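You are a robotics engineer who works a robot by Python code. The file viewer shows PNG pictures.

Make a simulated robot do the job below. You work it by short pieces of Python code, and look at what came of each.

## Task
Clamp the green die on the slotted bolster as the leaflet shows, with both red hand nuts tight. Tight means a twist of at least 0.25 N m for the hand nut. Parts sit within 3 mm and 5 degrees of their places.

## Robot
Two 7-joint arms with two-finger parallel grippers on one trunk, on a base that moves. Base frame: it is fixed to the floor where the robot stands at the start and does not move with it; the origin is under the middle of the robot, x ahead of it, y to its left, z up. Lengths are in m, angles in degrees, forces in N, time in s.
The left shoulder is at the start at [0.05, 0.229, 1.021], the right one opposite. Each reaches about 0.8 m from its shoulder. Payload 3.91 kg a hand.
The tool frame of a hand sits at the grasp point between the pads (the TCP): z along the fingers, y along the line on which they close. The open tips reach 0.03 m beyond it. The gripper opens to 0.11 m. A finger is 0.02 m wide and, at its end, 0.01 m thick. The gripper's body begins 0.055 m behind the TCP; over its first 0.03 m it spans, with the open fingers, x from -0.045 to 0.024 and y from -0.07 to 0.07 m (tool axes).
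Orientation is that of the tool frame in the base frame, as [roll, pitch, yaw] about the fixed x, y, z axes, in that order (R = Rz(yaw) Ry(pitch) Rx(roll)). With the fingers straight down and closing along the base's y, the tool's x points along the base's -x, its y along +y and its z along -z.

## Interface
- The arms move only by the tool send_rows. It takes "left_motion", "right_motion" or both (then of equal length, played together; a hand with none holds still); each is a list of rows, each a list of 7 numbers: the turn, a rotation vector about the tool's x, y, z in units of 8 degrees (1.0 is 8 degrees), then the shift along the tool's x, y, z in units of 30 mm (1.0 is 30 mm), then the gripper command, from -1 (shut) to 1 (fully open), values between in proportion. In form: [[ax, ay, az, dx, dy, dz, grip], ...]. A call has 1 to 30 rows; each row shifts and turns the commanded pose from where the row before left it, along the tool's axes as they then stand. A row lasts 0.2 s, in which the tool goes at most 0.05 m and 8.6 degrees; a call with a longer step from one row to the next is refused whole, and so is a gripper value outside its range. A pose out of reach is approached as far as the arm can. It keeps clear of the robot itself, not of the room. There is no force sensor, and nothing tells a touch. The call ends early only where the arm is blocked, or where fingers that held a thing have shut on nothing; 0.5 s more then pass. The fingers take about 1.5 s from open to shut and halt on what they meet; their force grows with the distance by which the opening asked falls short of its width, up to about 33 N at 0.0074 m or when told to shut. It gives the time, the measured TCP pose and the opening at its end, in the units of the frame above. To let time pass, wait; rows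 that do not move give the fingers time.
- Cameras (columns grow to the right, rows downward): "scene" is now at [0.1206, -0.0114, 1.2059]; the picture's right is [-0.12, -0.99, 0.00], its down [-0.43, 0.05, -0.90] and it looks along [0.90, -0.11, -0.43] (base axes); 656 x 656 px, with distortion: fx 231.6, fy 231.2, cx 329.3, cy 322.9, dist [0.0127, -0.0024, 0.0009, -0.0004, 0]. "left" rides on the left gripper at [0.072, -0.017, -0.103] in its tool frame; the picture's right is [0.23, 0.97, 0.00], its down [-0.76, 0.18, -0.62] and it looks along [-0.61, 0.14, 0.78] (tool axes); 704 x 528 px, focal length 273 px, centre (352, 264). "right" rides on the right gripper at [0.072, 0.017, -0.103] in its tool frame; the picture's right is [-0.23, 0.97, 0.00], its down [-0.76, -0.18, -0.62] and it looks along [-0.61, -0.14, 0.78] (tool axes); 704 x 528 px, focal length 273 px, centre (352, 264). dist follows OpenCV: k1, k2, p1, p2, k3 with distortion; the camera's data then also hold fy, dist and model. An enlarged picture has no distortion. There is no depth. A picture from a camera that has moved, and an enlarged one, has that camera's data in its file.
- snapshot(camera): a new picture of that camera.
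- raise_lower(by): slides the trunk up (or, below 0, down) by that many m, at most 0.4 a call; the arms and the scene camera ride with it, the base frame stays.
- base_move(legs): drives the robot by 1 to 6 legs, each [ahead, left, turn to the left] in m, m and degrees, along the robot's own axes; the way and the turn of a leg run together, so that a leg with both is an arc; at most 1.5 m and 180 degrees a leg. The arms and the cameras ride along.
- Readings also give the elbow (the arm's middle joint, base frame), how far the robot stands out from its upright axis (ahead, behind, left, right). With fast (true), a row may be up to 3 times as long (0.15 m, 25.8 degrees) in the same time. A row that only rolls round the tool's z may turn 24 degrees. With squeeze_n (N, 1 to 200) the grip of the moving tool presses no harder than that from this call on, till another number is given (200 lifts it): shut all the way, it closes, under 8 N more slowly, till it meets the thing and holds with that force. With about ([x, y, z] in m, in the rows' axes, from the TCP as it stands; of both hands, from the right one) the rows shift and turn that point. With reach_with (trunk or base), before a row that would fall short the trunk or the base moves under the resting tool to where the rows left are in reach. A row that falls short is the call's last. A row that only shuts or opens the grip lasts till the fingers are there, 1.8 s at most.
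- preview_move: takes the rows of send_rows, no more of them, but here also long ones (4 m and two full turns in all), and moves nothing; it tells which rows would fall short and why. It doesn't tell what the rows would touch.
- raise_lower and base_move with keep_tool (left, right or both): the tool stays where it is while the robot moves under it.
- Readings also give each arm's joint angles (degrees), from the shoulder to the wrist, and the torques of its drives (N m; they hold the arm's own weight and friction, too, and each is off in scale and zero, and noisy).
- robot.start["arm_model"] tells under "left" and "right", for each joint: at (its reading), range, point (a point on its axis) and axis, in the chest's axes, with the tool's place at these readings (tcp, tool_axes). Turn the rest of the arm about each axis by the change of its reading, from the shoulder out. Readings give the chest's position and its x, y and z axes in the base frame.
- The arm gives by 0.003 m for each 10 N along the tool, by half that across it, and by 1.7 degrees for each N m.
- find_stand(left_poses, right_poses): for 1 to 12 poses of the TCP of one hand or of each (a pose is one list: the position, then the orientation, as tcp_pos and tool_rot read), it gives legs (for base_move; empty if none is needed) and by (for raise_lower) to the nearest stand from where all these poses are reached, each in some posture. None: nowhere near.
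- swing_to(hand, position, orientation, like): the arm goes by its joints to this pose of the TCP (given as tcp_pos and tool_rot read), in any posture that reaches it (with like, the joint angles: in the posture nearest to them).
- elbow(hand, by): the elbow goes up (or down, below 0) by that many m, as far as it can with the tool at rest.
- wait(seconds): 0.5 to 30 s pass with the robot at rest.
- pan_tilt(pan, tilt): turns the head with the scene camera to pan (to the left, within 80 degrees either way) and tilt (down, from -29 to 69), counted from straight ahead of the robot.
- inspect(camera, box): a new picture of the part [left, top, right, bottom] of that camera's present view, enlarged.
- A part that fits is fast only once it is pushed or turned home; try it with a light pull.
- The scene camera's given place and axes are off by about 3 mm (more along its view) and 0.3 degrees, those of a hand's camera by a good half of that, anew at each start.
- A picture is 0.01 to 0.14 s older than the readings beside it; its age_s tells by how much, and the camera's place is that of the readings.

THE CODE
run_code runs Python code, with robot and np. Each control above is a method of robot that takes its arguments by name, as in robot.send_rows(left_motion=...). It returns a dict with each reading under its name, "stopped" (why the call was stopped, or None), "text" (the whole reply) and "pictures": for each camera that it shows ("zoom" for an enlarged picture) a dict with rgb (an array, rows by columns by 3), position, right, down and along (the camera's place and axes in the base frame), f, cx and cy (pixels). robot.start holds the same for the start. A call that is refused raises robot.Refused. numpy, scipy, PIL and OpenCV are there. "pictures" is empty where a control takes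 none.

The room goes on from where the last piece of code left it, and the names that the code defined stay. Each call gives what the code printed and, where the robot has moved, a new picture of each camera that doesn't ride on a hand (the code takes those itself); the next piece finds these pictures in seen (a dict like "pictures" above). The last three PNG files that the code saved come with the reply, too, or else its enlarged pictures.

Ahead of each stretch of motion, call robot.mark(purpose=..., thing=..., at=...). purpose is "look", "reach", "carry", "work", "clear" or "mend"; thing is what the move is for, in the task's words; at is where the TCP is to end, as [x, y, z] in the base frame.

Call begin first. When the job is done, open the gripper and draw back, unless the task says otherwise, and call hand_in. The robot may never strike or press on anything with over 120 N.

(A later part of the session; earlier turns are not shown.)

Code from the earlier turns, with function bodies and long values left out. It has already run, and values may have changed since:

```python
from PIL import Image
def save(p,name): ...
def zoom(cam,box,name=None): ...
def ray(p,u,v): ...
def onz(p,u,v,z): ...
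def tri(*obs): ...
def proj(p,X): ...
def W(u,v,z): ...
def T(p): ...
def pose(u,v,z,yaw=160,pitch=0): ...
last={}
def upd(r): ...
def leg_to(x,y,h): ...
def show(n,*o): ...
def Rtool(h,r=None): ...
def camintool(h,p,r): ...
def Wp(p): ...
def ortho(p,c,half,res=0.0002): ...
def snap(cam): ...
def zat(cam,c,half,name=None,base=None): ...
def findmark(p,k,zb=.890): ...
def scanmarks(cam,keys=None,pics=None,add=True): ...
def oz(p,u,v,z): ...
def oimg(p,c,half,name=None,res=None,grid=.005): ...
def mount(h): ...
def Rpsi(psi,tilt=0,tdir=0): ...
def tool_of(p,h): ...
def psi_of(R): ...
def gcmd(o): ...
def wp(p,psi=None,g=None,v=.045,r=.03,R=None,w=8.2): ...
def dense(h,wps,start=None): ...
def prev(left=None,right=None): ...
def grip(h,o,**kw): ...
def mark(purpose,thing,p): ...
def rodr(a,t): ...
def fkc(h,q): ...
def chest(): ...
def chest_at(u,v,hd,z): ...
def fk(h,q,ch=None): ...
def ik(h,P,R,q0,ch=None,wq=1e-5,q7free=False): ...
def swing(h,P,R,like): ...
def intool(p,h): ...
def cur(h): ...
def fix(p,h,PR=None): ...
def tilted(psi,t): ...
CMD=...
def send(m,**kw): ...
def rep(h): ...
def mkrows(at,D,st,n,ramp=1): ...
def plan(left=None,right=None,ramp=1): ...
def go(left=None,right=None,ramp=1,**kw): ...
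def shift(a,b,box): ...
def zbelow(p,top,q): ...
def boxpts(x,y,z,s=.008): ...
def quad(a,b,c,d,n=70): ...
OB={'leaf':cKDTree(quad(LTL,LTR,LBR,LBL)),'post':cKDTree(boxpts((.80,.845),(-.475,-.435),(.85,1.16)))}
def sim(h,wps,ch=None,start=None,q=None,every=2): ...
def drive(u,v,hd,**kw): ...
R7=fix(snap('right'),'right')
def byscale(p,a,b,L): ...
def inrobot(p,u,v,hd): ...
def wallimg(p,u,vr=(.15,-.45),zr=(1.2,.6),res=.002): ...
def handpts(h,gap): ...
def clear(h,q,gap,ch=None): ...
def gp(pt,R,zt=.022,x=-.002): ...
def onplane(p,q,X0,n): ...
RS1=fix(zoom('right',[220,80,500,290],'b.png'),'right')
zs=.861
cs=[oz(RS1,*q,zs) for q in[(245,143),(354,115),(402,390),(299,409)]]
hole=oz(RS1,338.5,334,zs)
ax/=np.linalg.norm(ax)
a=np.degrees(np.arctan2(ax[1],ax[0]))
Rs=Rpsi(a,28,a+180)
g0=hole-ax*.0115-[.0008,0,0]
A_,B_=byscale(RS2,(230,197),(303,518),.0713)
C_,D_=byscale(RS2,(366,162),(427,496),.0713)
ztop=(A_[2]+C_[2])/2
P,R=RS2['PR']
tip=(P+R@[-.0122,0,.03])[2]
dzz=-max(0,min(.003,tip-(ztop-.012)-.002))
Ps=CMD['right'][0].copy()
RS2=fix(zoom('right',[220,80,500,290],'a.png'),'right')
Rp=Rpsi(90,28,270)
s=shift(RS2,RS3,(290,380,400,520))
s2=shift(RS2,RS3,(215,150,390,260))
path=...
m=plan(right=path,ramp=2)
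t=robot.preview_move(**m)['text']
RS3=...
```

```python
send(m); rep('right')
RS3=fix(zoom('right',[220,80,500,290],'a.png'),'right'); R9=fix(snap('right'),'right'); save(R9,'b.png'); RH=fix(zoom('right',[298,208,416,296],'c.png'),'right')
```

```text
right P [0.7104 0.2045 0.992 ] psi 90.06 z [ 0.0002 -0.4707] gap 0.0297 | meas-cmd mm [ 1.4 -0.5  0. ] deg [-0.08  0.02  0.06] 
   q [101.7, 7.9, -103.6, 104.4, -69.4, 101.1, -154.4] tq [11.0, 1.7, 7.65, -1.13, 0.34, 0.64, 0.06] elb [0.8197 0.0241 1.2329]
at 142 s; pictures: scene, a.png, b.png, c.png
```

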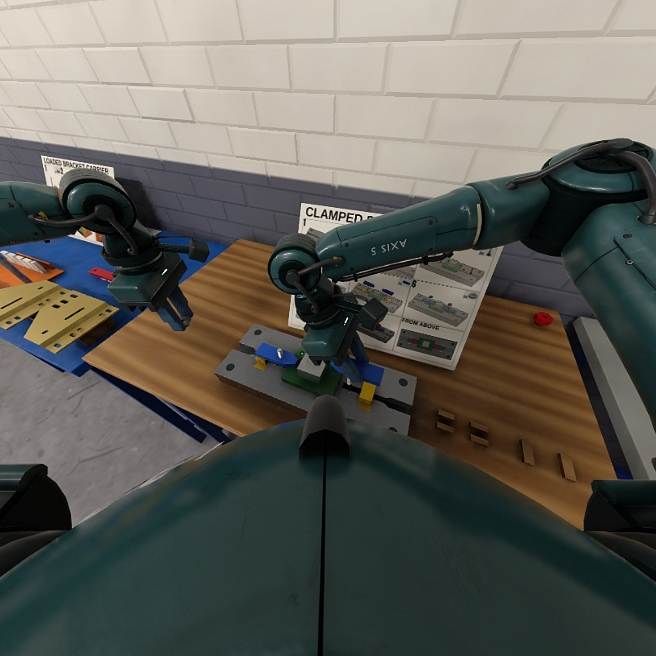

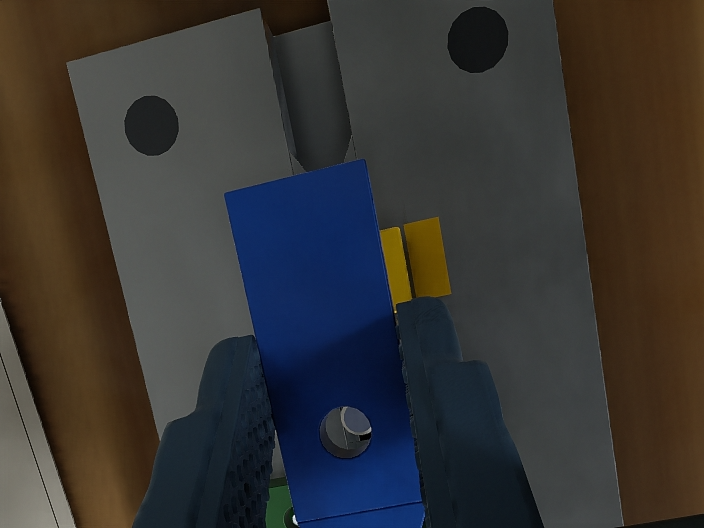

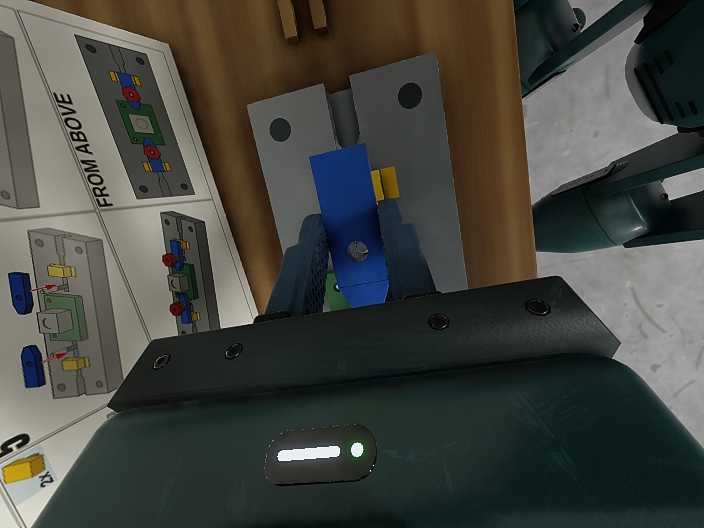

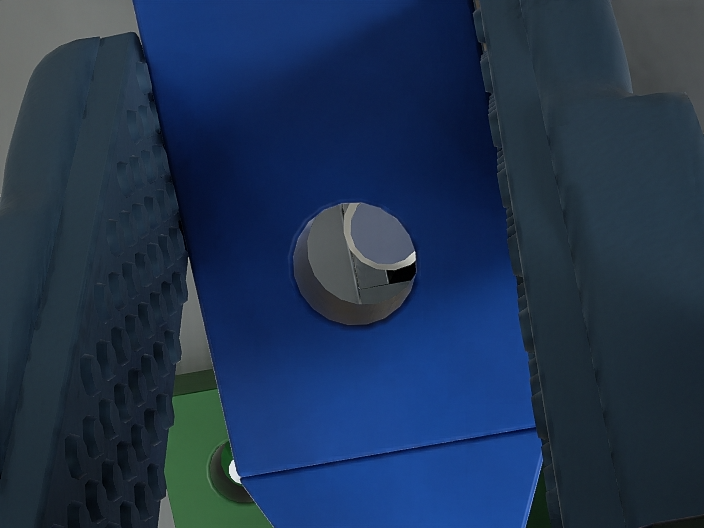

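```python
zs=.860+.992-.8818
hole=oz(RH,355,264,zs); bolt=oz(RH,386.5,229,.938); d=bolt-hole; print(hole,bolt,d,findmark(R9,'dFR'),findmark(R9,'dBR'))
e=oz(RS3,298,521,zs)+oz(RS3,423,501,zs)-oz(RS3,225,193,zs)-oz(RS3,365,159,zs); print(np.degrees(np.arctan2(e[1],e[0])))
Pt=CMD['right'][0]+[d[0],d[1],0]
go(right=[wp((Pt[0],Pt[1],.976),v=.007,r=.002),wp((Pt[0],Pt[1],.961),v=.003)])
RS5=fix(zoom('right',[220,80,500,290],'a.png'),'right'); s=shift(RS3,RS5,(230,175,380,260)); print(s)
```

```text
[0.7103 0.2086 0.9702] [0.7097 0.2097 0.938 ] [-0.0005  0.001  -0.0322] (array([0.6582, 0.1107, 0.89  ]), np.float64(245.62)) (array([0.7613, 0.1109, 0.89  ]), np.float64(244.43))
89.75239683904607
right P [0.7107 0.2058 0.9606] psi 90.01 z [ 0.0001 -0.4697] gap 0.0297 | meas-cmd mm [ 2.2 -0.3 -0.4] deg [-0.01  0.    0.01] 
   q [98.3, 7.1, -106.1, 103.6, -73.0, 98.7, -154.2] tq [11.09, 0.4, 7.63, -1.37, 0.35, 0.66, 0.06] elb [0.8207 0.0272 1.2114]
(0, 0, 0.9009735584259033)
at 144 s; pictures: scene, a.png
```

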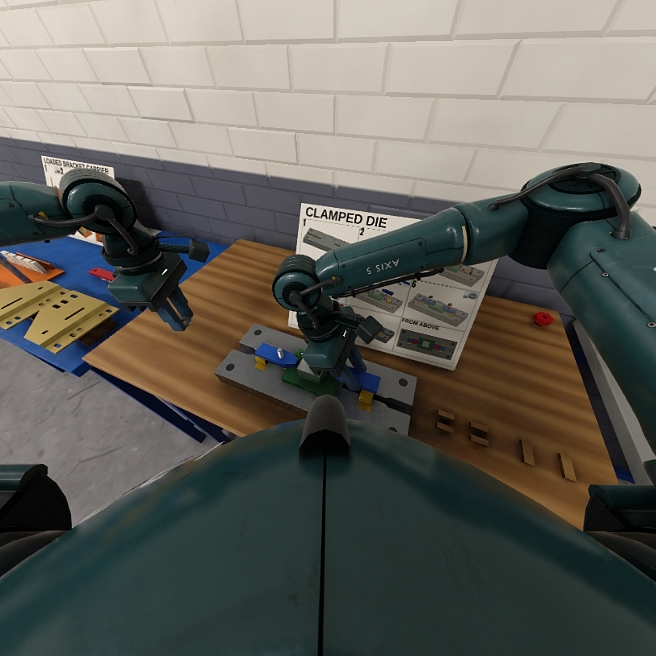

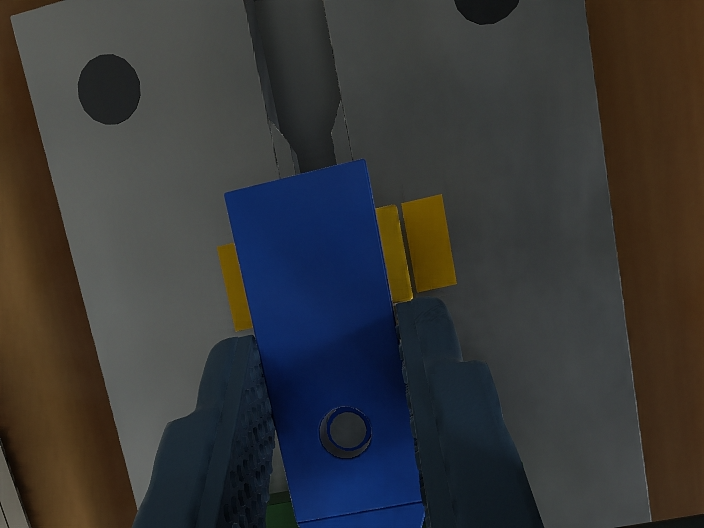

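```python
go(right=[wp((Pt[0],Pt[1],.9362),v=.004)])
mark('clear','right blue strap',(.71,.21,1.0))
grip('right',.046)
RS6=fix(zoom('right',[220,80,500,290],'a.png'),'right')
for psi,tl in[(-110,10),(-110,15),(-110,20),(-120,10),(-120,15),(-120,20),(-135,15),(-135,20)]:
    R=Rpsi(psi,tl,psi+180)
    q,e=ik('right',gp((1.099,.0214,.861),R),R,[86,52,-105,60,-70,55,-40],q7free=True); print(psi,tl,np.round(q),round(e,4),clear('right',q,.045))
    pts=fk('right',q)[2]; print('     fore',(OB['leaf'].query(np.linspace(pts[5],pts[3],25))[0]-np.linspace(.045,.06,25)).min())
```

```text
right P [0.7108 0.2067 0.9377] psi 89.94 z [-0.0002 -0.4691] gap 0.0297 | meas-cmd mm [2.3 0.7 1.5] deg [ 0.03 -0.02 -0.06] 
   q [95.8, 6.5, -108.0, 102.7, -75.6, 97.0, -154.2] tq [9.39, 0.25, 6.4, -0.92, -0.06, 0.08, 0.03] elb [0.8191 0.033  1.1983]
right gap 0.0458
-110 10 [  85.   40. -104.   50.  -75.   67.  -41.] 0.0 {'leaf': 'fore 0.010', 'post': 'upper 0.224', 'table': 'body 0.083', 'wall': 'body 0.018', 'tip': 0.8513}
     fore 0.010488788496496343
-110 15 [  85.   43. -105.   53.  -71.   62.  -42.] 0.0 {'leaf': 'fore 0.024', 'post': 'upper 0.207', 'table': 'body 0.079', 'wall': 'body 0.021', 'tip': 0.8506}
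     fore 0.024374366940726325
-110 20 [  85.   46. -105.   56.  -68.   58.  -45.] 0.0 {'leaf': 'fore 0.038', 'post': 'upper 0.192', 'table': 'body 0.073', 'wall': 'body 0.024', 'tip': 0.8499}
     fore 0.03808265375052927
-120 10 [  86.   41. -104.   52.  -77.   65.  -29.] 0.0 {'leaf': 'fore 0.008', 'post': 'upper 0.220', 'table': 'body 0.083', 'wall': 'cam 0.009', 'tip': 0.8513}
     fore 0.008236312846500185
-120 15 [  86.   44. -105.   57.  -75.   60.  -29.] 0.0 {'leaf': 'fore 0.020', 'post': 'upper 0.201', 'table': 'body 0.079', 'wall': 'cam 0.015', 'tip': 0.8506}
     fore 0.02022501802337455
-120 20 [  85.   48. -105.   61.  -73.   55.  -30.] 0.0 {'leaf': 'fore 0.032', 'post': 'upper 0.184', 'table': 'body 0.073', 'wall': 'cam 0.021', 'tip': 0.8499}
     fore 0.03160953441797275
-135 15 [  86.   45. -105.   61.  -82.   58.   -9.] 0.0 {'leaf': 'fore 0.011', 'post': 'upper 0.195', 'table': 'body 0.079', 'wall': 'cam 0.005', 'tip': 0.8506}
     fore 0.010758459534677516
-135 20 [  86.   49. -105.   66.  -82.   52.   -7.] 0.0 {'leaf': 'fore 0.018', 'post': 'upper 0.178', 'table': 'body 0.073', 'wall': 'cam 0.014', 'tip': 0.8499}
     fore 0.01807094650838846
at 146 s; pictures: scene, a.png
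```

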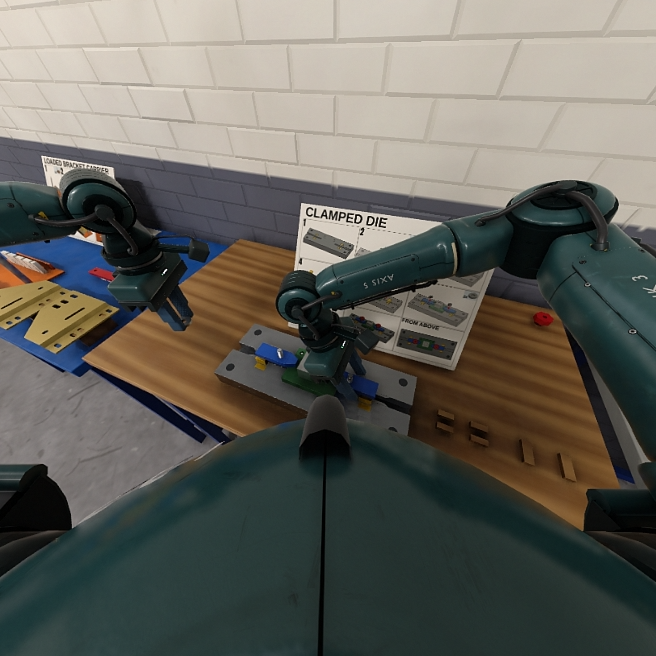

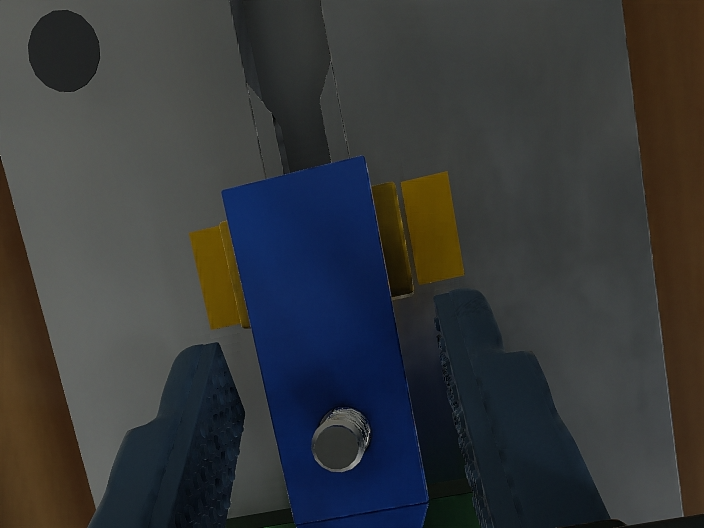

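```python
CMD['right']=(CMD['right'][0]+[.0016,0,.0004],CMD['right'][1])
Rw=Rpsi(-108,18,72); Pw=gp((1.099,.0214,.861),Rw)
path=[wp((.710,.215,1.0),v=.03,r=.02),wp((.74,.10,1.02),R=Rpsi(0),r=.05),wp((.85,-.09,1.0),R=Rpsi(-90,12,72),r=.05),wp((1.0,-.125,.965),R=Rw,r=.05),wp((1.085,-.09,.945),r=.04,v=.035),wp(Pw-Rw[:,2]*.04,g=.044,v=.025)]
sim('right',path,every=2);
```

```text
0 [0.7101 0.206  0.9366] [  96.    6. -108.  103.  -76.   97. -154.] e0.0000 {'leaf': 'body 0.118', 'post': 'upper 0.370', 'table': 'body 0.118', 'wall': 'upper 0.301', 'tip': 0.9042}
2 [0.7108 0.2111 0.993 ] [ 101.    7. -103.  103.  -70.  102. -155.] e0.0000 {'leaf': 'body 0.145', 'post': 'upper 0.370', 'table': 'body 0.174', 'wall': 'upper 0.304', 'tip': 0.9607}
4 [0.7148 0.1965 1.0032] [ 103.   13. -102.  107.  -68.   98. -142.] e0.0000 {'leaf': 'body 0.146', 'post': 'upper 0.355', 'table': 'body 0.188', 'wall': 'upper 0.297', 'tip': 0.969}
6 [0.7201 0.1765 1.0067] [ 104.   20. -102.  113.  -68.   94. -128.] e0.0000 {'leaf': 'body 0.148', 'post': 'upper 0.330', 'table': 'body 0.194', 'wall': 'upper 0.292', 'tip': 0.9714}
8 [0.7253 0.1564 1.0102] [ 106.   27. -102.  119.  -70.   90. -114.] e0.0000 {'leaf': 'fing 0.151', 'post': 'upper 0.298', 'table': 'body 0.201', 'wall': 'upper 0.292', 'tip': 0.9749}
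10 [0.7307 0.1365 1.0135] [ 107.   35. -102.  124.  -72.   87. -100.] e0.0000 {'leaf': 'fing 0.153', 'post': 'upper 0.260', 'table': 'body 0.208', 'wall': 'upper 0.297', 'tip': 0.9792}
12 [0.7371 0.1169 1.0158] [ 108.   42. -102.  130.  -76.   84.  -85.] e0.0000 {'leaf': 'fing 0.155', 'post': 'upper 0.222', 'table': 'body 0.216', 'wall': 'upper 0.306', 'tip': 0.9835}
14 [0.7459 0.0946 1.017 ] [ 109.   50. -103.  134.  -80.   83.  -72.] e0.0000 {'leaf': 'fing 0.148', 'post': 'upper 0.183', 'table': 'body 0.221', 'wall': 'upper 0.320', 'tip': 0.9867}
16 [0.7634 0.0597 1.0157] [ 109.   60. -104.  136.  -80.   83.  -65.] e0.0000 {'leaf': 'fing 0.128', 'post': 'upper 0.133', 'table': 'body 0.217', 'wall': 'upper 0.346', 'tip': 0.9841}
18 [0.7831 0.0256 1.0122] [ 109.   70. -105.  135.  -82.   83.  -59.] e0.0000 {'leaf': 'fing 0.106', 'post': 'upper 0.098', 'table': 'body 0.211', 'wall': 'body 0.340', 'tip': 0.9794}
20 [ 0.8028 -0.0085  1.0086] [ 109.   79. -105.  134.  -83.   83.  -53.] e0.0000 {'leaf': 'fing 0.085', 'post': 'upper 0.084', 'table': 'body 0.205', 'wall': 'body 0.312', 'tip': 0.975}
22 [ 0.8226 -0.0426  1.005 ] [ 109.   86. -105.  131.  -84.   83.  -46.] e0.0000 {'leaf': 'fing 0.075', 'post': 'upper 0.089', 'table': 'body 0.200', 'wall': 'body 0.290', 'tip': 0.971}
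24 [ 0.845  -0.0729  1.0006] [ 109.   91. -106.  127.  -85.   82.  -39.] e0.0000 {'leaf': 'fing 0.075', 'post': 'upper 0.100', 'table': 'body 0.195', 'wall': 'body 0.272', 'tip': 0.9666}
26 [ 0.9018 -0.1021  0.9879] [ 107.   90. -108.  114.  -84.   77.  -39.] e0.0000 {'leaf': 'cam 0.060', 'post': 'upper 0.096', 'table': 'body 0.182', 'wall': 'body 0.218', 'tip': 0.9543}
28 [ 0.9859 -0.1182  0.9683] [ 104.   80. -110.   92.  -76.   70.  -43.] e0.0000 {'leaf': 'cam 0.054', 'post': 'upper 0.082', 'table': 'body 0.162', 'wall': 'body 0.133', 'tip': 0.9357}
30 [ 1.0527 -0.1032  0.9526] [ 100.   67. -112.   73.  -69.   67.  -49.] e0.0000 {'leaf': 'cam 0.081', 'post': 'upper 0.103', 'table': 'body 0.145', 'wall': 'body 0.066', 'tip': 0.9202}
32 [ 1.0858 -0.0658  0.939 ] [  96.   57. -113.   62.  -64.   65.  -51.] e0.0000 {'leaf': 'body 0.070', 'post': 'upper 0.142', 'table': 'body 0.132', 'wall': 'body 0.033', 'tip': 0.9066}
34 [ 1.0915 -0.0189  0.9267] [  94.   51. -113.   60.  -64.   62.  -48.] e0.0000 {'leaf': 'body 0.045', 'post': 'upper 0.170', 'table': 'body 0.120', 'wall': 'body 0.028', 'tip': 0.8943}
35 [1.0937 0.005  0.9206] [  94.   47. -113.   59.  -64.   61.  -46.] e0.0000 {'leaf': 'fore 0.037', 'post': 'upper 0.186', 'table': 'body 0.113', 'wall': 'body 0.025', 'tip': 0.8882}
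at 146 s; pictures: none, as the robot has not moved
```

```python
mark('reach','right washer',Pw)
for w in path[:4]: w['w']=8.5
m=plan(left=[wp((.7097,.385,.99),92)],right=path[:4]); print(len(m['right_motion'])); t=robot.preview_move(**{a:b[:30] for a,b in m.items()})['text']; print(t)
assert 'every row' in t
send(m); rep('right'); rep('left')
sim('right',path[4:],every=3)
go(right=path[4:]); print(clear('right',last['right_joint angles'],.044))
R12=fix(snap('right'),'right'); save(R12,'a.png'); RW1=fix(zoom('right',[270,130,450,265],'b.png'),'right'); LW5=fix(zoom('left',[270,130,450,265],'c.png'),'left')
```

```text
29
every row is in reach
right P [ 1.     -0.1235  0.965 ] psi -108.11 z [0.0976 0.2934] gap 0.0458 | meas-cmd mm [ 0.   1.5 -0. ] deg [-0.02 -0.09 -0.11] 
   q [110.0, 77.6, -119.2, 88.1, -72.8, 67.2, -44.4] tq [7.7, -4.7, 8.22, -0.82, 0.21, -0.08, 0.06] elb [ 0.718  -0.3163  1.1936]
left P [0.7093 0.3845 0.9891] psi 92.01 z [-0.0015 -0.0011] gap 0.0243 | meas-cmd mm [-0.4 -0.5 -0.9] deg [-0.06  0.09  0.01] 
   q [106.9, 37.8, -108.0, 116.8, -81.1, 77.6, -34.2] tq [11.27, -0.04, 5.09, -0.95, 0.07, -0.09, 0.01] elb [0.5211 0.6118 1.242 ]
0 [ 1.    -0.125  0.965] [ 110.   78. -119.   88.  -73.   67.  -45.] e0.0000 {'leaf': 'cam 0.067', 'post': 'upper 0.084', 'table': 'body 0.158', 'wall': 'body 0.119', 'tip': 0.9326}
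3 [ 1.0787 -0.0815  0.9438] [ 102.   58. -121.   64.  -60.   63.  -53.] e0.0000 {'leaf': 'body 0.079', 'post': 'upper 0.136', 'table': 'body 0.137', 'wall': 'body 0.040', 'tip': 0.9114}
6 [ 1.0916 -0.0178  0.9265] [  98.   49. -121.   60.  -58.   59.  -49.] e0.0000 {'leaf': 'body 0.044', 'post': 'upper 0.178', 'table': 'body 0.119', 'wall': 'body 0.027', 'tip': 0.8941}
7 [1.0937 0.005  0.9206] [  97.   46. -121.   59.  -58.   58.  -48.] e0.0000 {'leaf': 'fore 0.037', 'post': 'upper 0.193', 'table': 'body 0.113', 'wall': 'body 0.025', 'tip': 0.8882}
right P [1.0931 0.0049 0.9192] psi -108.12 z [0.0991 0.2908] gap 0.0458 | meas-cmd mm [-0.5 -0.1 -1.4] deg [-0.17 -0.18 -0.12] 
   q [95.5, 46.8, -117.1, 59.2, -61.1, 59.2, -46.4] tq [12.65, -0.44, 7.0, -2.58, 0.3, -0.04, 0.02] elb [ 0.8188 -0.1811  1.1842]
{'leaf': 'fore 0.037', 'post': 'upper 0.189', 'table': 'body 0.113', 'wall': 'body 0.026', 'tip': 0.8874}
at 155 s; pictures: scene, a.png, b.png, c.png
```

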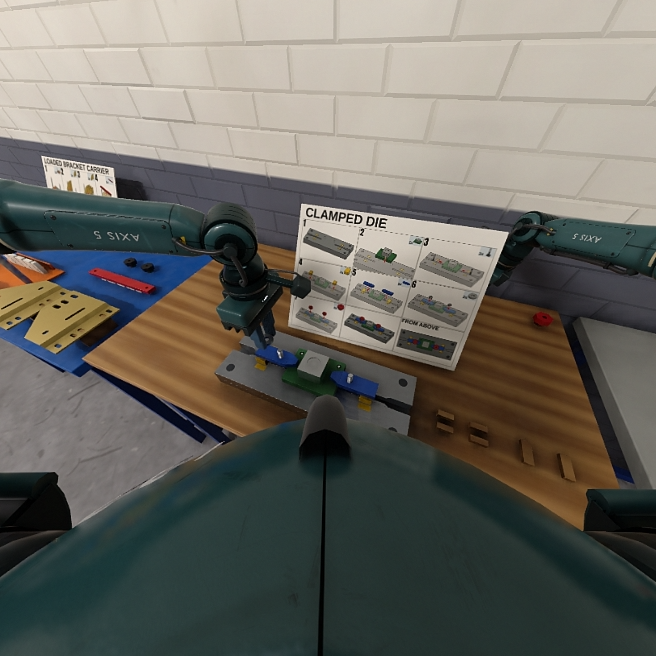

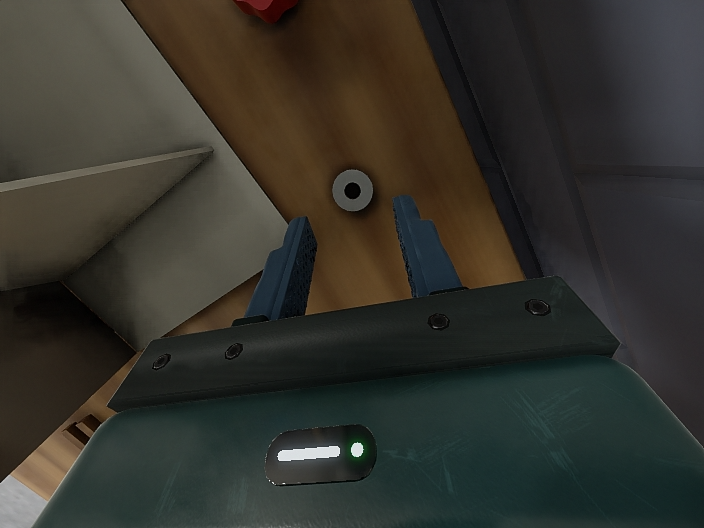

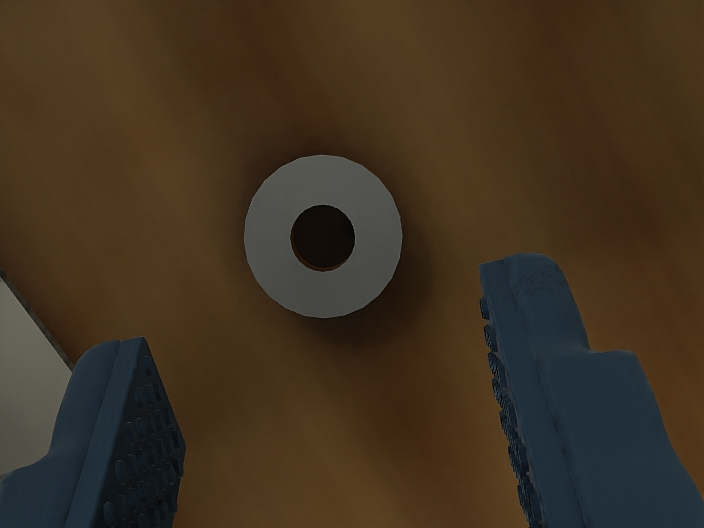

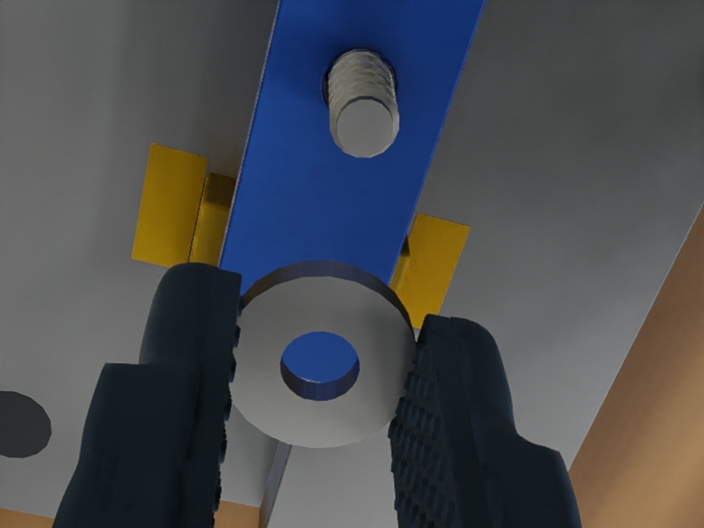

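```python
RN=fix(zoom('right',[210,0,330,90]),'right'); im=RN['rgb'].astype(float); Image.fromarray((255*(im/255)**.7).astype('uint8')).save('a.png')
print('prop',oz(R12,213,150,.851),oz(R12,63,283,.851),onplane(R12,(0,187),oz(R12,213,150,.851),(-.048,1,0)))
show('wall joint',(R12,575,171),(R7,628,0))
A_,B_=byscale(RW1,(244.5,236),(402.5,236),.02715); print(A_,B_)
wz=A_[2]; wc=oz(RW1,322.7,238,wz); print('washer2',wc)
zl=.9891-.0278; hole=oz(LW5,320,366.5,zl); bolt=oz(LW5,364,126,.9385); dl=bolt-hole; print(hole,bolt,dl, byscale(LW5,(151,143),(470,227),.0635),oz(LW5,360,83,.9155))
```

```text
prop [1.0334 0.0926 0.851 ] [0.8551 0.0805 0.851 ] [1.007  0.0914 0.9511]
wall joint [ 1.2035 -0.02    0.9147] [12.7 12.7]
[1.0883 0.0309 0.8514] [1.1118 0.0172 0.8514]
washer2 [1.0999 0.0238 0.8514]
[0.7092 0.3865 0.9613] [0.7099 0.36   0.9385] [ 0.0006 -0.0266 -0.0228] (array([0.7416, 0.3877, 0.8909]), array([0.6781, 0.3878, 0.8909])) [0.7095 0.3606 0.9155]
at 155 s; pictures: a.png
```

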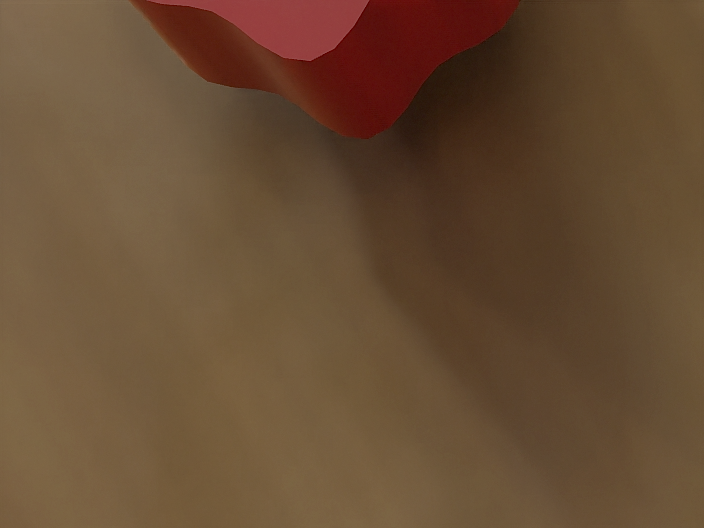

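```python
hd=np.array([np.cos(np.radians(72)),np.sin(np.radians(72)),0])
corner=np.array([wc[0]+.0005,wc[1],.8497])-hd*.0045; Pw=corner-Rw@[-.0122,0,.03]; print(Pw)
Pl=CMD['left'][0]+[dl[0]-.0002,dl[1]+.0002,0]
mark('carry','left washer',(Pl[0],Pl[1],.948))
go(left=[wp((Pl[0],Pl[1],.981),v=.01,r=.004),wp((Pl[0],Pl[1],.9735),v=.003)],right=[wp(Pw,g=.041,v=.008)])
RW2=fix(zoom('right',[270,150,450,285],'b.png'),'right'); LW6=fix(zoom('left',[295,180,413,268],'c.png'),'left')
```

```text
[1.0997 0.0217 0.882 ]
left P [0.7086 0.359  0.9729] psi 92.00 z [-0.0007 -0.0015] gap 0.0243 | meas-cmd mm [-1.5  0.4 -0.6] deg [-0.08  0.04  0.  ] 
   q [104.7, 33.5, -108.2, 117.1, -83.3, 75.7, -29.3] tq [11.45, -0.01, 4.9, -1.06, 0.0, -0.11, 0.04] elb [0.5411 0.6006 1.2329]
right P [1.0988 0.0208 0.8822] psi -108.09 z [0.098  0.2933] gap 0.0426 | meas-cmd mm [-0.9 -0.9  0.2] deg [-0.03 -0.12 -0.09] 
   q [89.7, 42.4, -115.7, 53.4, -59.9, 56.4, -48.3] tq [13.14, -0.17, 6.18, -2.61, 0.32, -0.09, 0.08] elb [ 0.827  -0.16    1.1601]
at 156 s; pictures: scene, b.png, c.png
```

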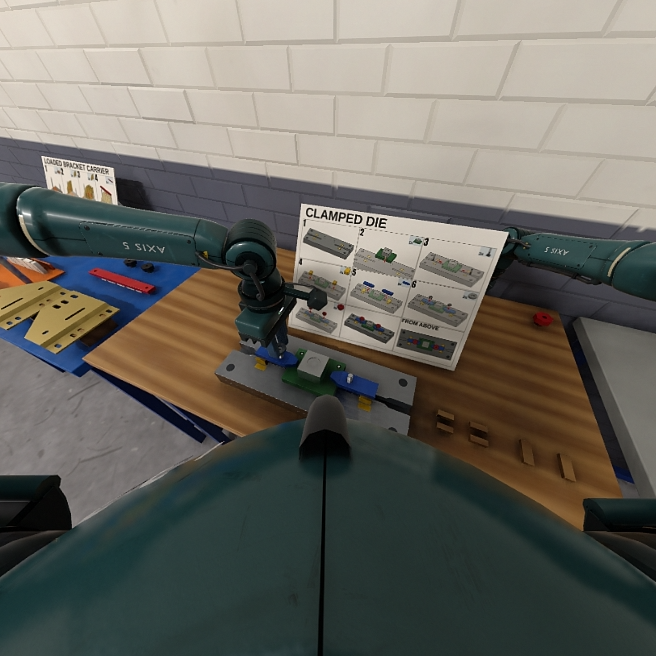

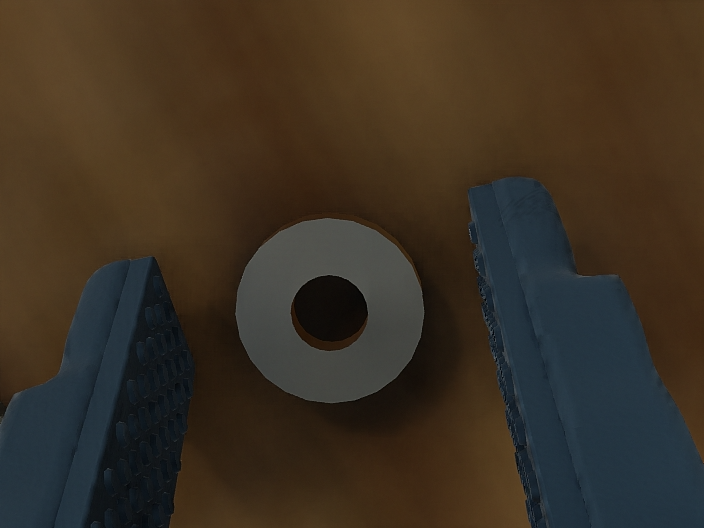

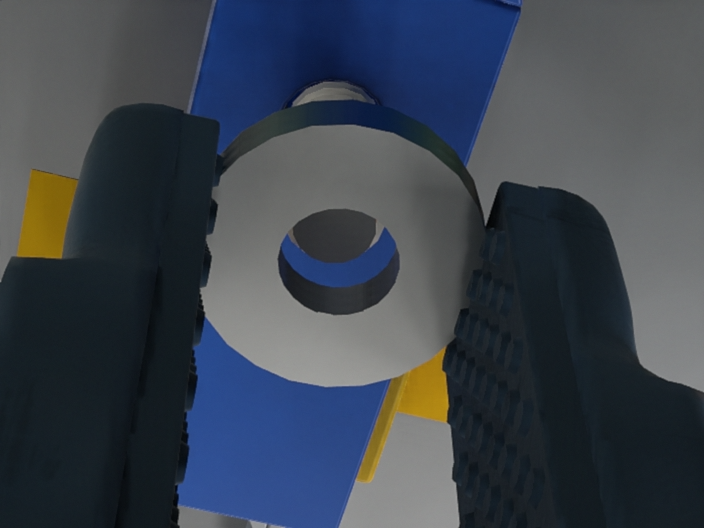

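```python
zl=.9729-.0278; dl=oz(LW6,338,226,.9385)-oz(LW6,339,262.5,zl); print(dl)
A_,B_=byscale(RW2,(236,310),(424,310),.02715); wz=A_[2]; wc=oz(RW2,329.5,313,wz); P,R=RW2['PR']; cn=P+R@[-.0122,0,.03]; print(wc,cn,'ahead',(wc-cn)@hd,'corner below top',wz-cn[2],R.T@(wc-P))
Pl=CMD['left'][0]+[dl[0],dl[1],0]
dzz=-np.clip(.0037-(wz-cn[2]),0,.002)
go(left=[wp((Pl[0],Pl[1],.9725),v=.002,r=0),wp((Pl[0],Pl[1],.963),v=.002)],right=[wp(Pw+[0,0,dzz],v=.002)])
LW7=fix(zoom('left',[295,180,413,268],'c.png'),'left')
grip('right',0); Pg,Rg=rep('right'); Pw=CMD['right'][0].copy()
RW3=fix(zoom('right',[270,150,450,285],'b.png'),'right')
```

```text
[ 0.0001 -0.0001 -0.0066]
[1.0995 0.023  0.8522] [1.0981 0.0186 0.8499] ahead 0.004617004538412928 corner below top 0.00226905871992944 [-0.0071 -0.      0.0293]
left P [0.7093 0.3587 0.9627] psi 92.02 z [-0.0012 -0.0007] gap 0.0243 | meas-cmd mm [-1.   0.2 -0.3] deg [-0.04  0.07  0.02] 
   q [103.5, 33.2, -109.0, 116.9, -84.8, 74.8, -28.9] tq [11.34, 0.93, 4.95, -0.57, 0.04, -0.16, 0.04] elb [0.5474 0.5984 1.2313]
right P [1.0987 0.0209 0.8821] psi -108.09 z [0.0977 0.2938] gap 0.0426 | meas-cmd mm [-1.  -0.8  1.5] deg [ 0.   -0.11 -0.09] 
   q [89.6, 42.3, -115.7, 53.3, -59.8, 56.4, -48.4] tq [11.31, -0.65, 5.19, -2.15, 0.19, 0.16, 0.02] elb [ 0.827  -0.16    1.1601]
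right gap 0.0241
right P [1.0983 0.0213 0.8822] psi -108.04 z [0.097  0.2952] gap 0.0241 | meas-cmd mm [-1.4 -0.4  1.6] deg [ 0.08 -0.08 -0.04] 
   q [89.5, 42.2, -115.5, 53.0, -59.6, 56.6, -48.7] tq [11.38, 0.71, 4.96, -2.61, -0.06, -0.15, 0.06] elb [ 0.8269 -0.1556  1.1614]
at 159 s; pictures: scene, c.png, b.png
```

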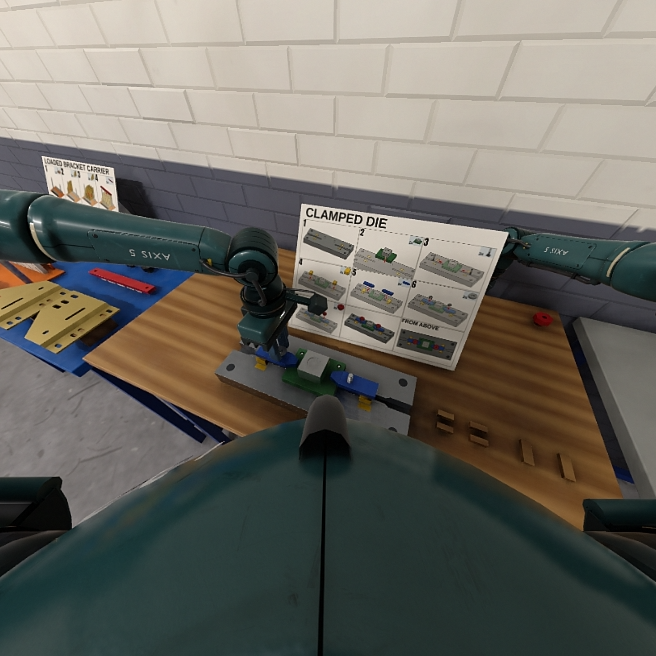

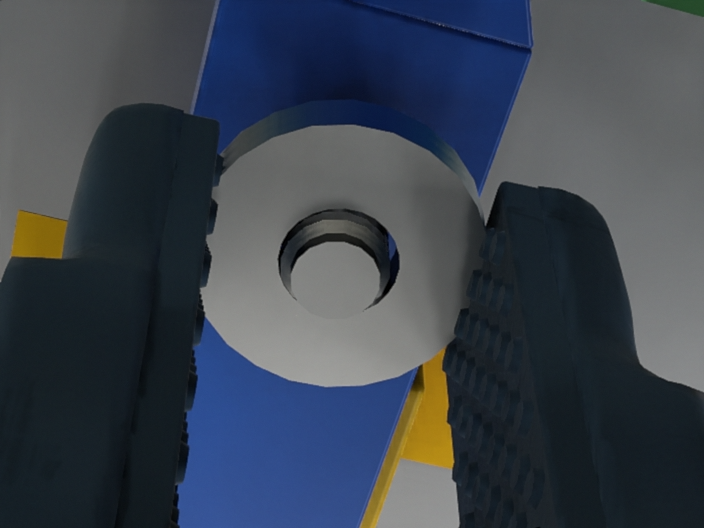

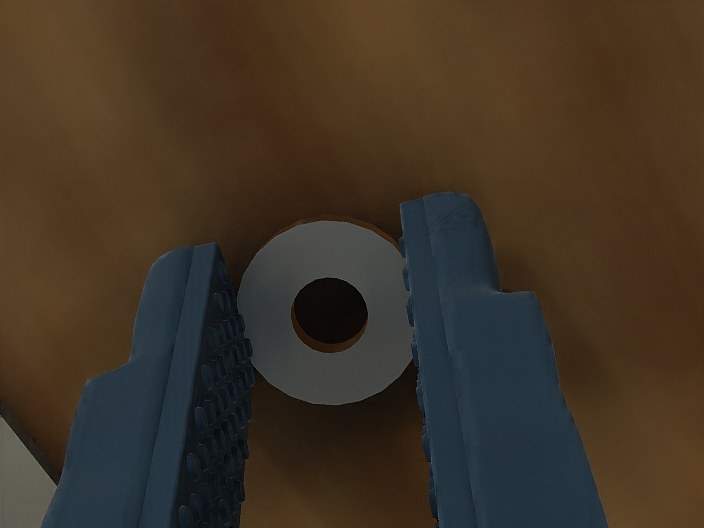

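```python
go(left=[wp((Pl[0],Pl[1],.9482),v=.003)],right=[wp(Pw+[0,-.003,.025],v=.006)])
RW4=fix(zoom('right',[270,150,450,285],'b.png'),'right')
mark('clear','left washer',(.68,.5,1.03))
grip('left',.042)
LW7=fix(zoom('left',[270,130,450,265],'c.png'),'left')
```

```text
left P [0.7109 0.3587 0.9488] psi 92.04 z [ 0.0009 -0.0015] gap 0.0243 | meas-cmd mm [0.6 0.1 0.6] deg [-0.08 -0.05  0.04] 
   q [102.8, 32.7, -110.9, 116.5, -86.3, 72.8, -28.7] tq [10.62, 0.81, 4.47, -0.54, 0.03, -0.23, -0.01] elb [0.5471 0.5941 1.2286]
right P [1.0995 0.0191 0.906 ] psi -108.03 z [0.0955 0.2942] gap 0.0237 | meas-cmd mm [-0.2  0.3  0.4] deg [ 0.02  0.01 -0.03] 
   q [92.4, 43.6, -115.5, 55.0, -60.5, 58.8, -47.4] tq [13.69, 0.06, 6.51, -2.6, 0.24, 0.05, 0.07] elb [ 0.8254 -0.1649  1.1736]
left gap 0.0421
at 161 s; pictures: scene, b.png, c.png
```

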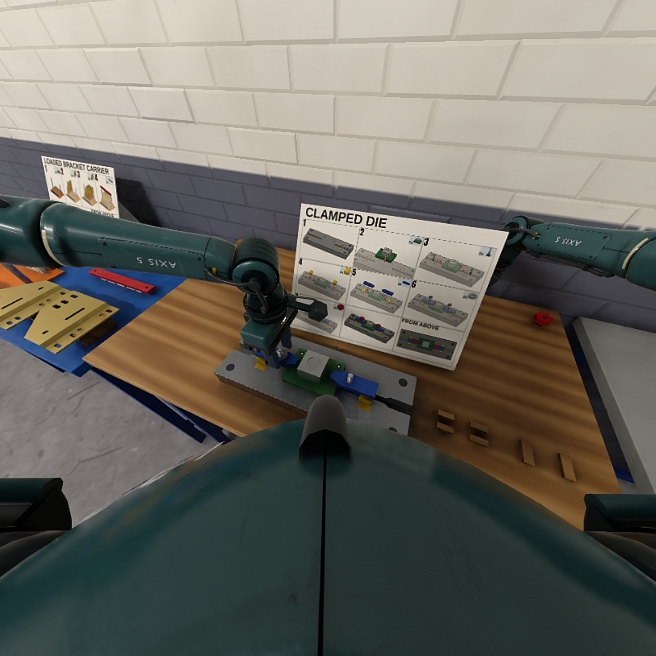

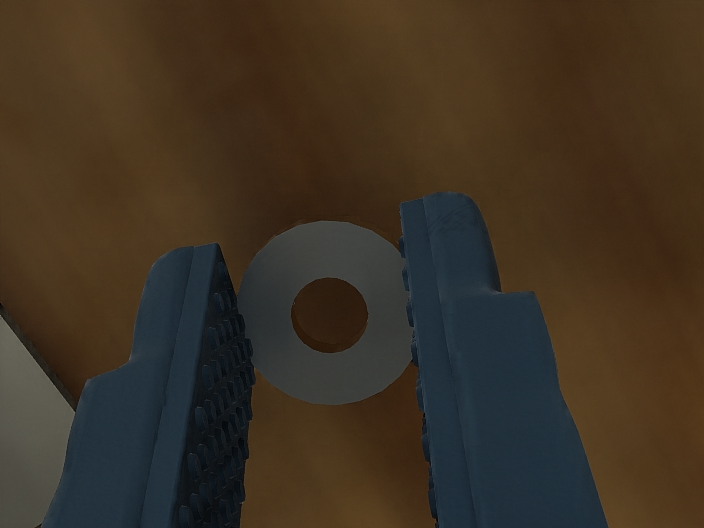

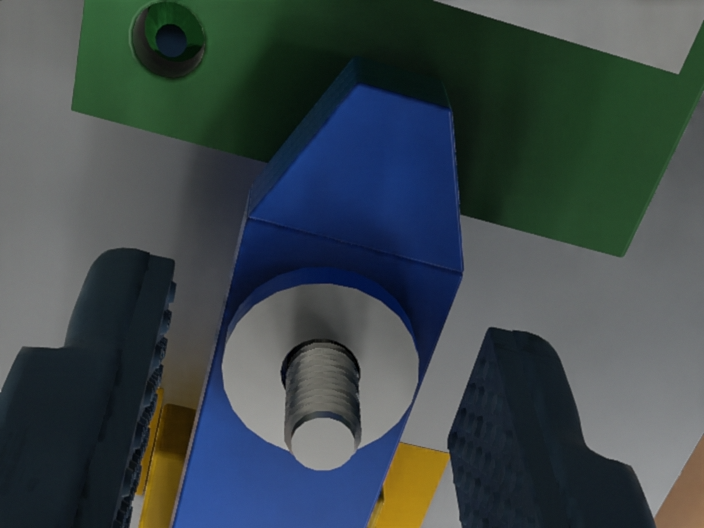

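```python
Pq=np.array([.7095,.2035,.985])
mark('carry','right washer',(.7095,.2035,.949))
path=[wp((1.094,-.01,.93),v=.02,r=.02),wp((1.08,-.095,.95),r=.04,v=.03),wp((1.0,-.125,.965),r=.05,v=.035),wp((.85,-.09,.995),r=.07,v=.035),wp((.725,.12,1.0),r=.05,v=.035),wp((.712,.18,.99),v=.03)]
lp=[wp((.71,.362,1.0),v=.03,r=.02),wp((.68,.53,1.03),275,w=8.4)]
m=plan(left=lp,right=path,ramp=2); print(len(m['right_motion'])); t=robot.preview_move(**m)['text']; print(t)
assert 'every row' in t
send(m); rep('right'); rep('left')
RW5=fix(zoom('right',[270,150,450,285],'b.png'),'right')
```

```text
25
left hand would fall short: row 18, 19, 20, 21, 22, 23, 24 (row 18: joint 7 at its end (1 is at the shoulder); short by 0.002 m and 3.0 degrees; another posture of the arm reaches the last pose; with reach_with the robot looks for a place from which the rows are in reach)
right hand would fall short: row 20, 21 (row 20: joint 4 at its end (1 is at the shoulder); short by 0.022 m and 0.0 degrees; another posture of the arm reaches the last pose; with reach_with the robot looks for a place from which the rows are in reach)
Traceback (most recent call last):
  File "code88", line 7, in <module>
    assert 'every row' in t
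           ^^^^^^^^^^^^^^^^
AssertionError
at 161 s; pictures: scene
```

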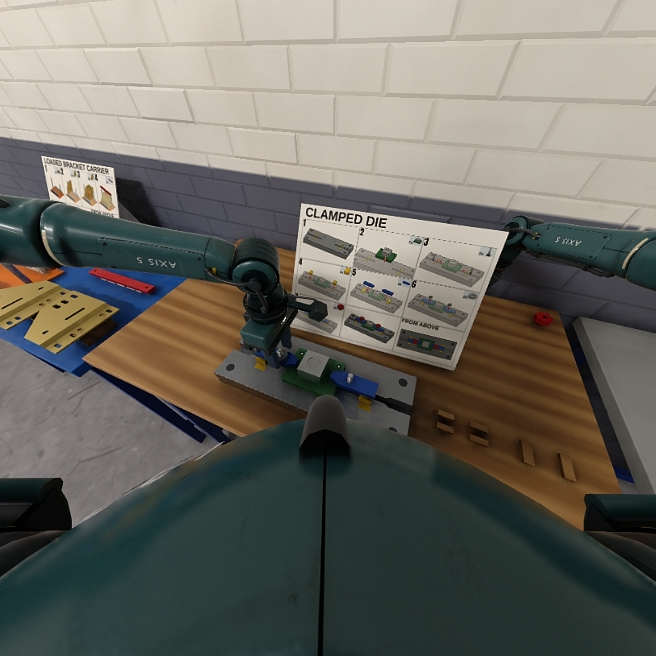

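```python
Rw2=Rpsi(-75,18,105)
path=[wp((1.094,-.01,.93),v=.02,r=.02),wp((1.08,-.095,.95),r=.04,v=.03),wp((1.0,-.125,.965),r=.05,v=.035),wp((.85,-.09,.995),R=Rpsi(-95,18,85),r=.07,v=.035),wp((.755,.11,1.0),R=Rw2,r=.05,v=.035),wp((.717,.18,.99),v=.03)]
lp=[wp((.71,.362,1.0),v=.03,r=.02),wp((.695,.45,1.015),184,w=8.4),wp((.68,.53,1.03),275,w=8.4)]
m=plan(left=lp,right=path,ramp=2); print(len(m['right_motion'])); t=robot.preview_move(**m)['text']; print(t)
assert 'every row' in t
send(m); rep('right'); rep('left')
RW5=fix(zoom('right',[270,110,470,290],'b.png'),'right')
```

```text
26
every row is in reach
right P [0.7165 0.1809 0.9891] psi -75.13 z [-0.0819  0.2953] gap 0.0237 | meas-cmd mm [-0.5  0.9 -0.9] deg [-0.2   0.16 -0.13] 
   q [109.9, 40.2, -111.2, 133.0, -86.3, 56.2, 7.3] tq [8.67, -0.97, 6.74, -1.57, -0.05, -0.14, 0.09] elb [ 0.8219 -0.1518  1.2506]
left P [0.6795 0.5309 1.0297] psi -85.05 z [-0.0028 -0.0005] gap 0.0421 | meas-cmd mm [-0.5  0.9 -0.3] deg [-0.03  0.16 -0.05] 
   q [123.5, 57.8, -122.3, 113.1, -75.2, 80.7, 122.0] tq [9.53, -3.66, 5.05, -1.7, 0.05, 0.0, -0.04] elb [0.4063 0.6511 1.2616]
at 167 s; pictures: scene, b.png
```

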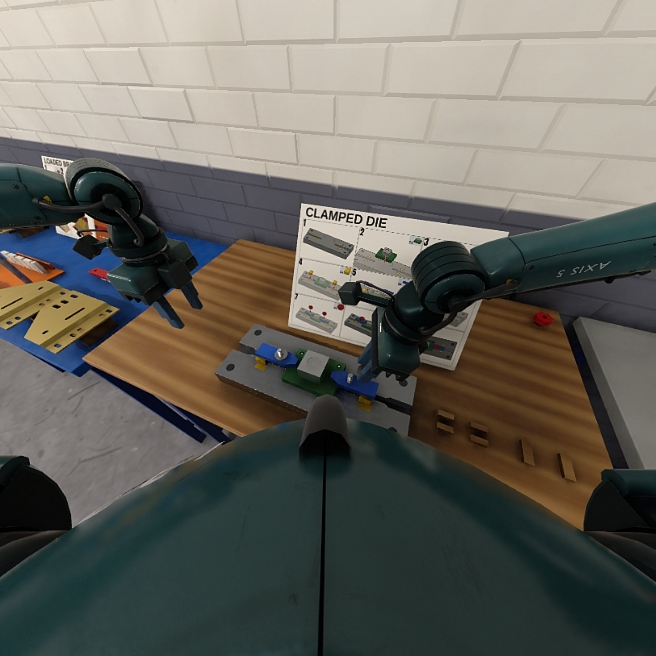

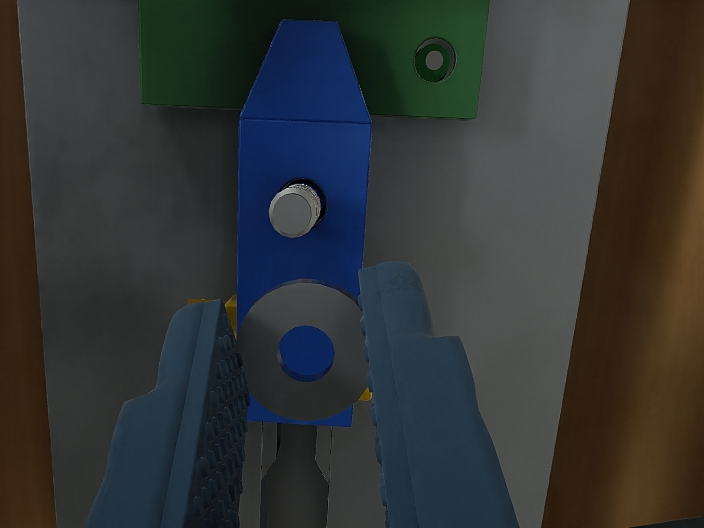

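```python
print(byscale(RW5,(141,103),(476,118),.08))
zl=.9891-.030; hole=oz(RW5,306,353.5,zl); bolt=oz(RW5,292.5,214,.9375); dl=bolt-hole; print(hole,bolt,dl)
Pq=CMD['right'][0]+[dl[0],dl[1],0]
go(right=[wp((Pq[0],Pq[1],.982),v=.01,r=.004),wp((Pq[0],Pq[1],.9755),v=.003)])
RW6=fix(zoom('right',[295,186,413,274],'b.png'),'right')
```

```text
(array([0.6703, 0.2275, 0.9026]), array([0.7503, 0.2274, 0.9026]))
[0.7159 0.1827 0.9591] [0.7106 0.2066 0.9375] [-0.0053  0.0238 -0.0216]
right P [0.711  0.2032 0.9753] psi -75.14 z [-0.0822  0.2959] gap 0.0237 | meas-cmd mm [-0.7 -0.6 -0.2] deg [-0.16  0.18 -0.14] 
   q [108.2, 34.3, -112.1, 130.2, -89.0, 54.0, 11.1] tq [9.18, -0.52, 6.8, -0.83, -0.04, -0.14, 0.09] elb [ 0.8273 -0.1229  1.2487]
at 168 s; pictures: scene, b.png
```

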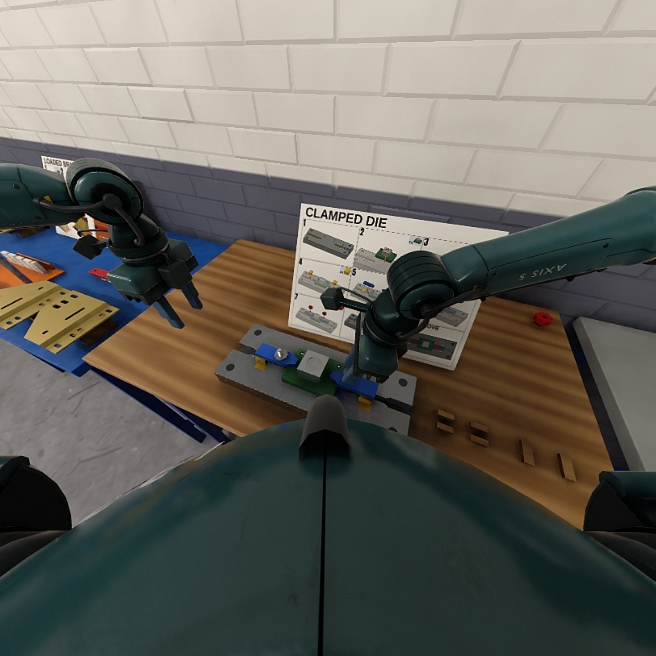

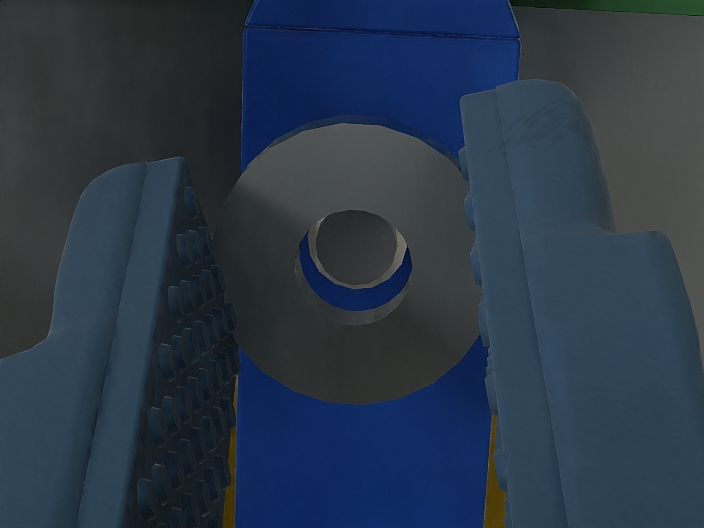

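```python
dl=oz(RW6,356,244,.9375)-oz(RW6,353,268,.9753-.030); print(dl)
Pq=CMD['right'][0]+[dl[0],dl[1],0]
go(right=[wp((Pq[0],Pq[1],.9742),v=.002,r=0),wp((Pq[0],Pq[1],.964),v=.002)])
RW7=fix(zoom('right',[295,186,413,274],'a.png'),'right'); s=shift(RW6,RW7,(240,330,470,420)); print(s)
if abs(s[0])+abs(s[1])<=3:
    go(right=[wp((Pq[0],Pq[1],.9497),v=.003)])
    RW8=fix(zoom('right',[295,186,413,274],'b.png'),'right')
SN=zat('scene',(1.105,-.205,.865),.03,'c.png')
```

```text
[-0.0002  0.0005 -0.0078]
right P [0.7107 0.2045 0.963 ] psi -75.06 z [-0.0819  0.2964] gap 0.0237 | meas-cmd mm [-0.8  0.2 -1. ] deg [-0.13  0.14 -0.06] 
   q [106.6, 33.7, -113.2, 130.0, -91.6, 53.2, 12.0] tq [9.07, -0.58, 6.85, -1.12, -0.06, -0.14, 0.12] elb [ 0.8286 -0.115   1.2417]
(0, 0, 0.8784613013267517)
right P [0.7112 0.2038 0.9501] psi -75.14 z [-0.0805  0.297 ] gap 0.0237 | meas-cmd mm [-0.3 -0.5  0.4] deg [-0.1   0.07 -0.14] 
   q [104.9, 33.3, -114.4, 129.6, -94.4, 52.3, 12.8] tq [8.0, 0.11, 5.61, -0.25, 0.03, -0.13, 0.09] elb [ 0.8304 -0.1108  1.233 ]
at 171 s; pictures: scene, a.png, b.png, c.png
```

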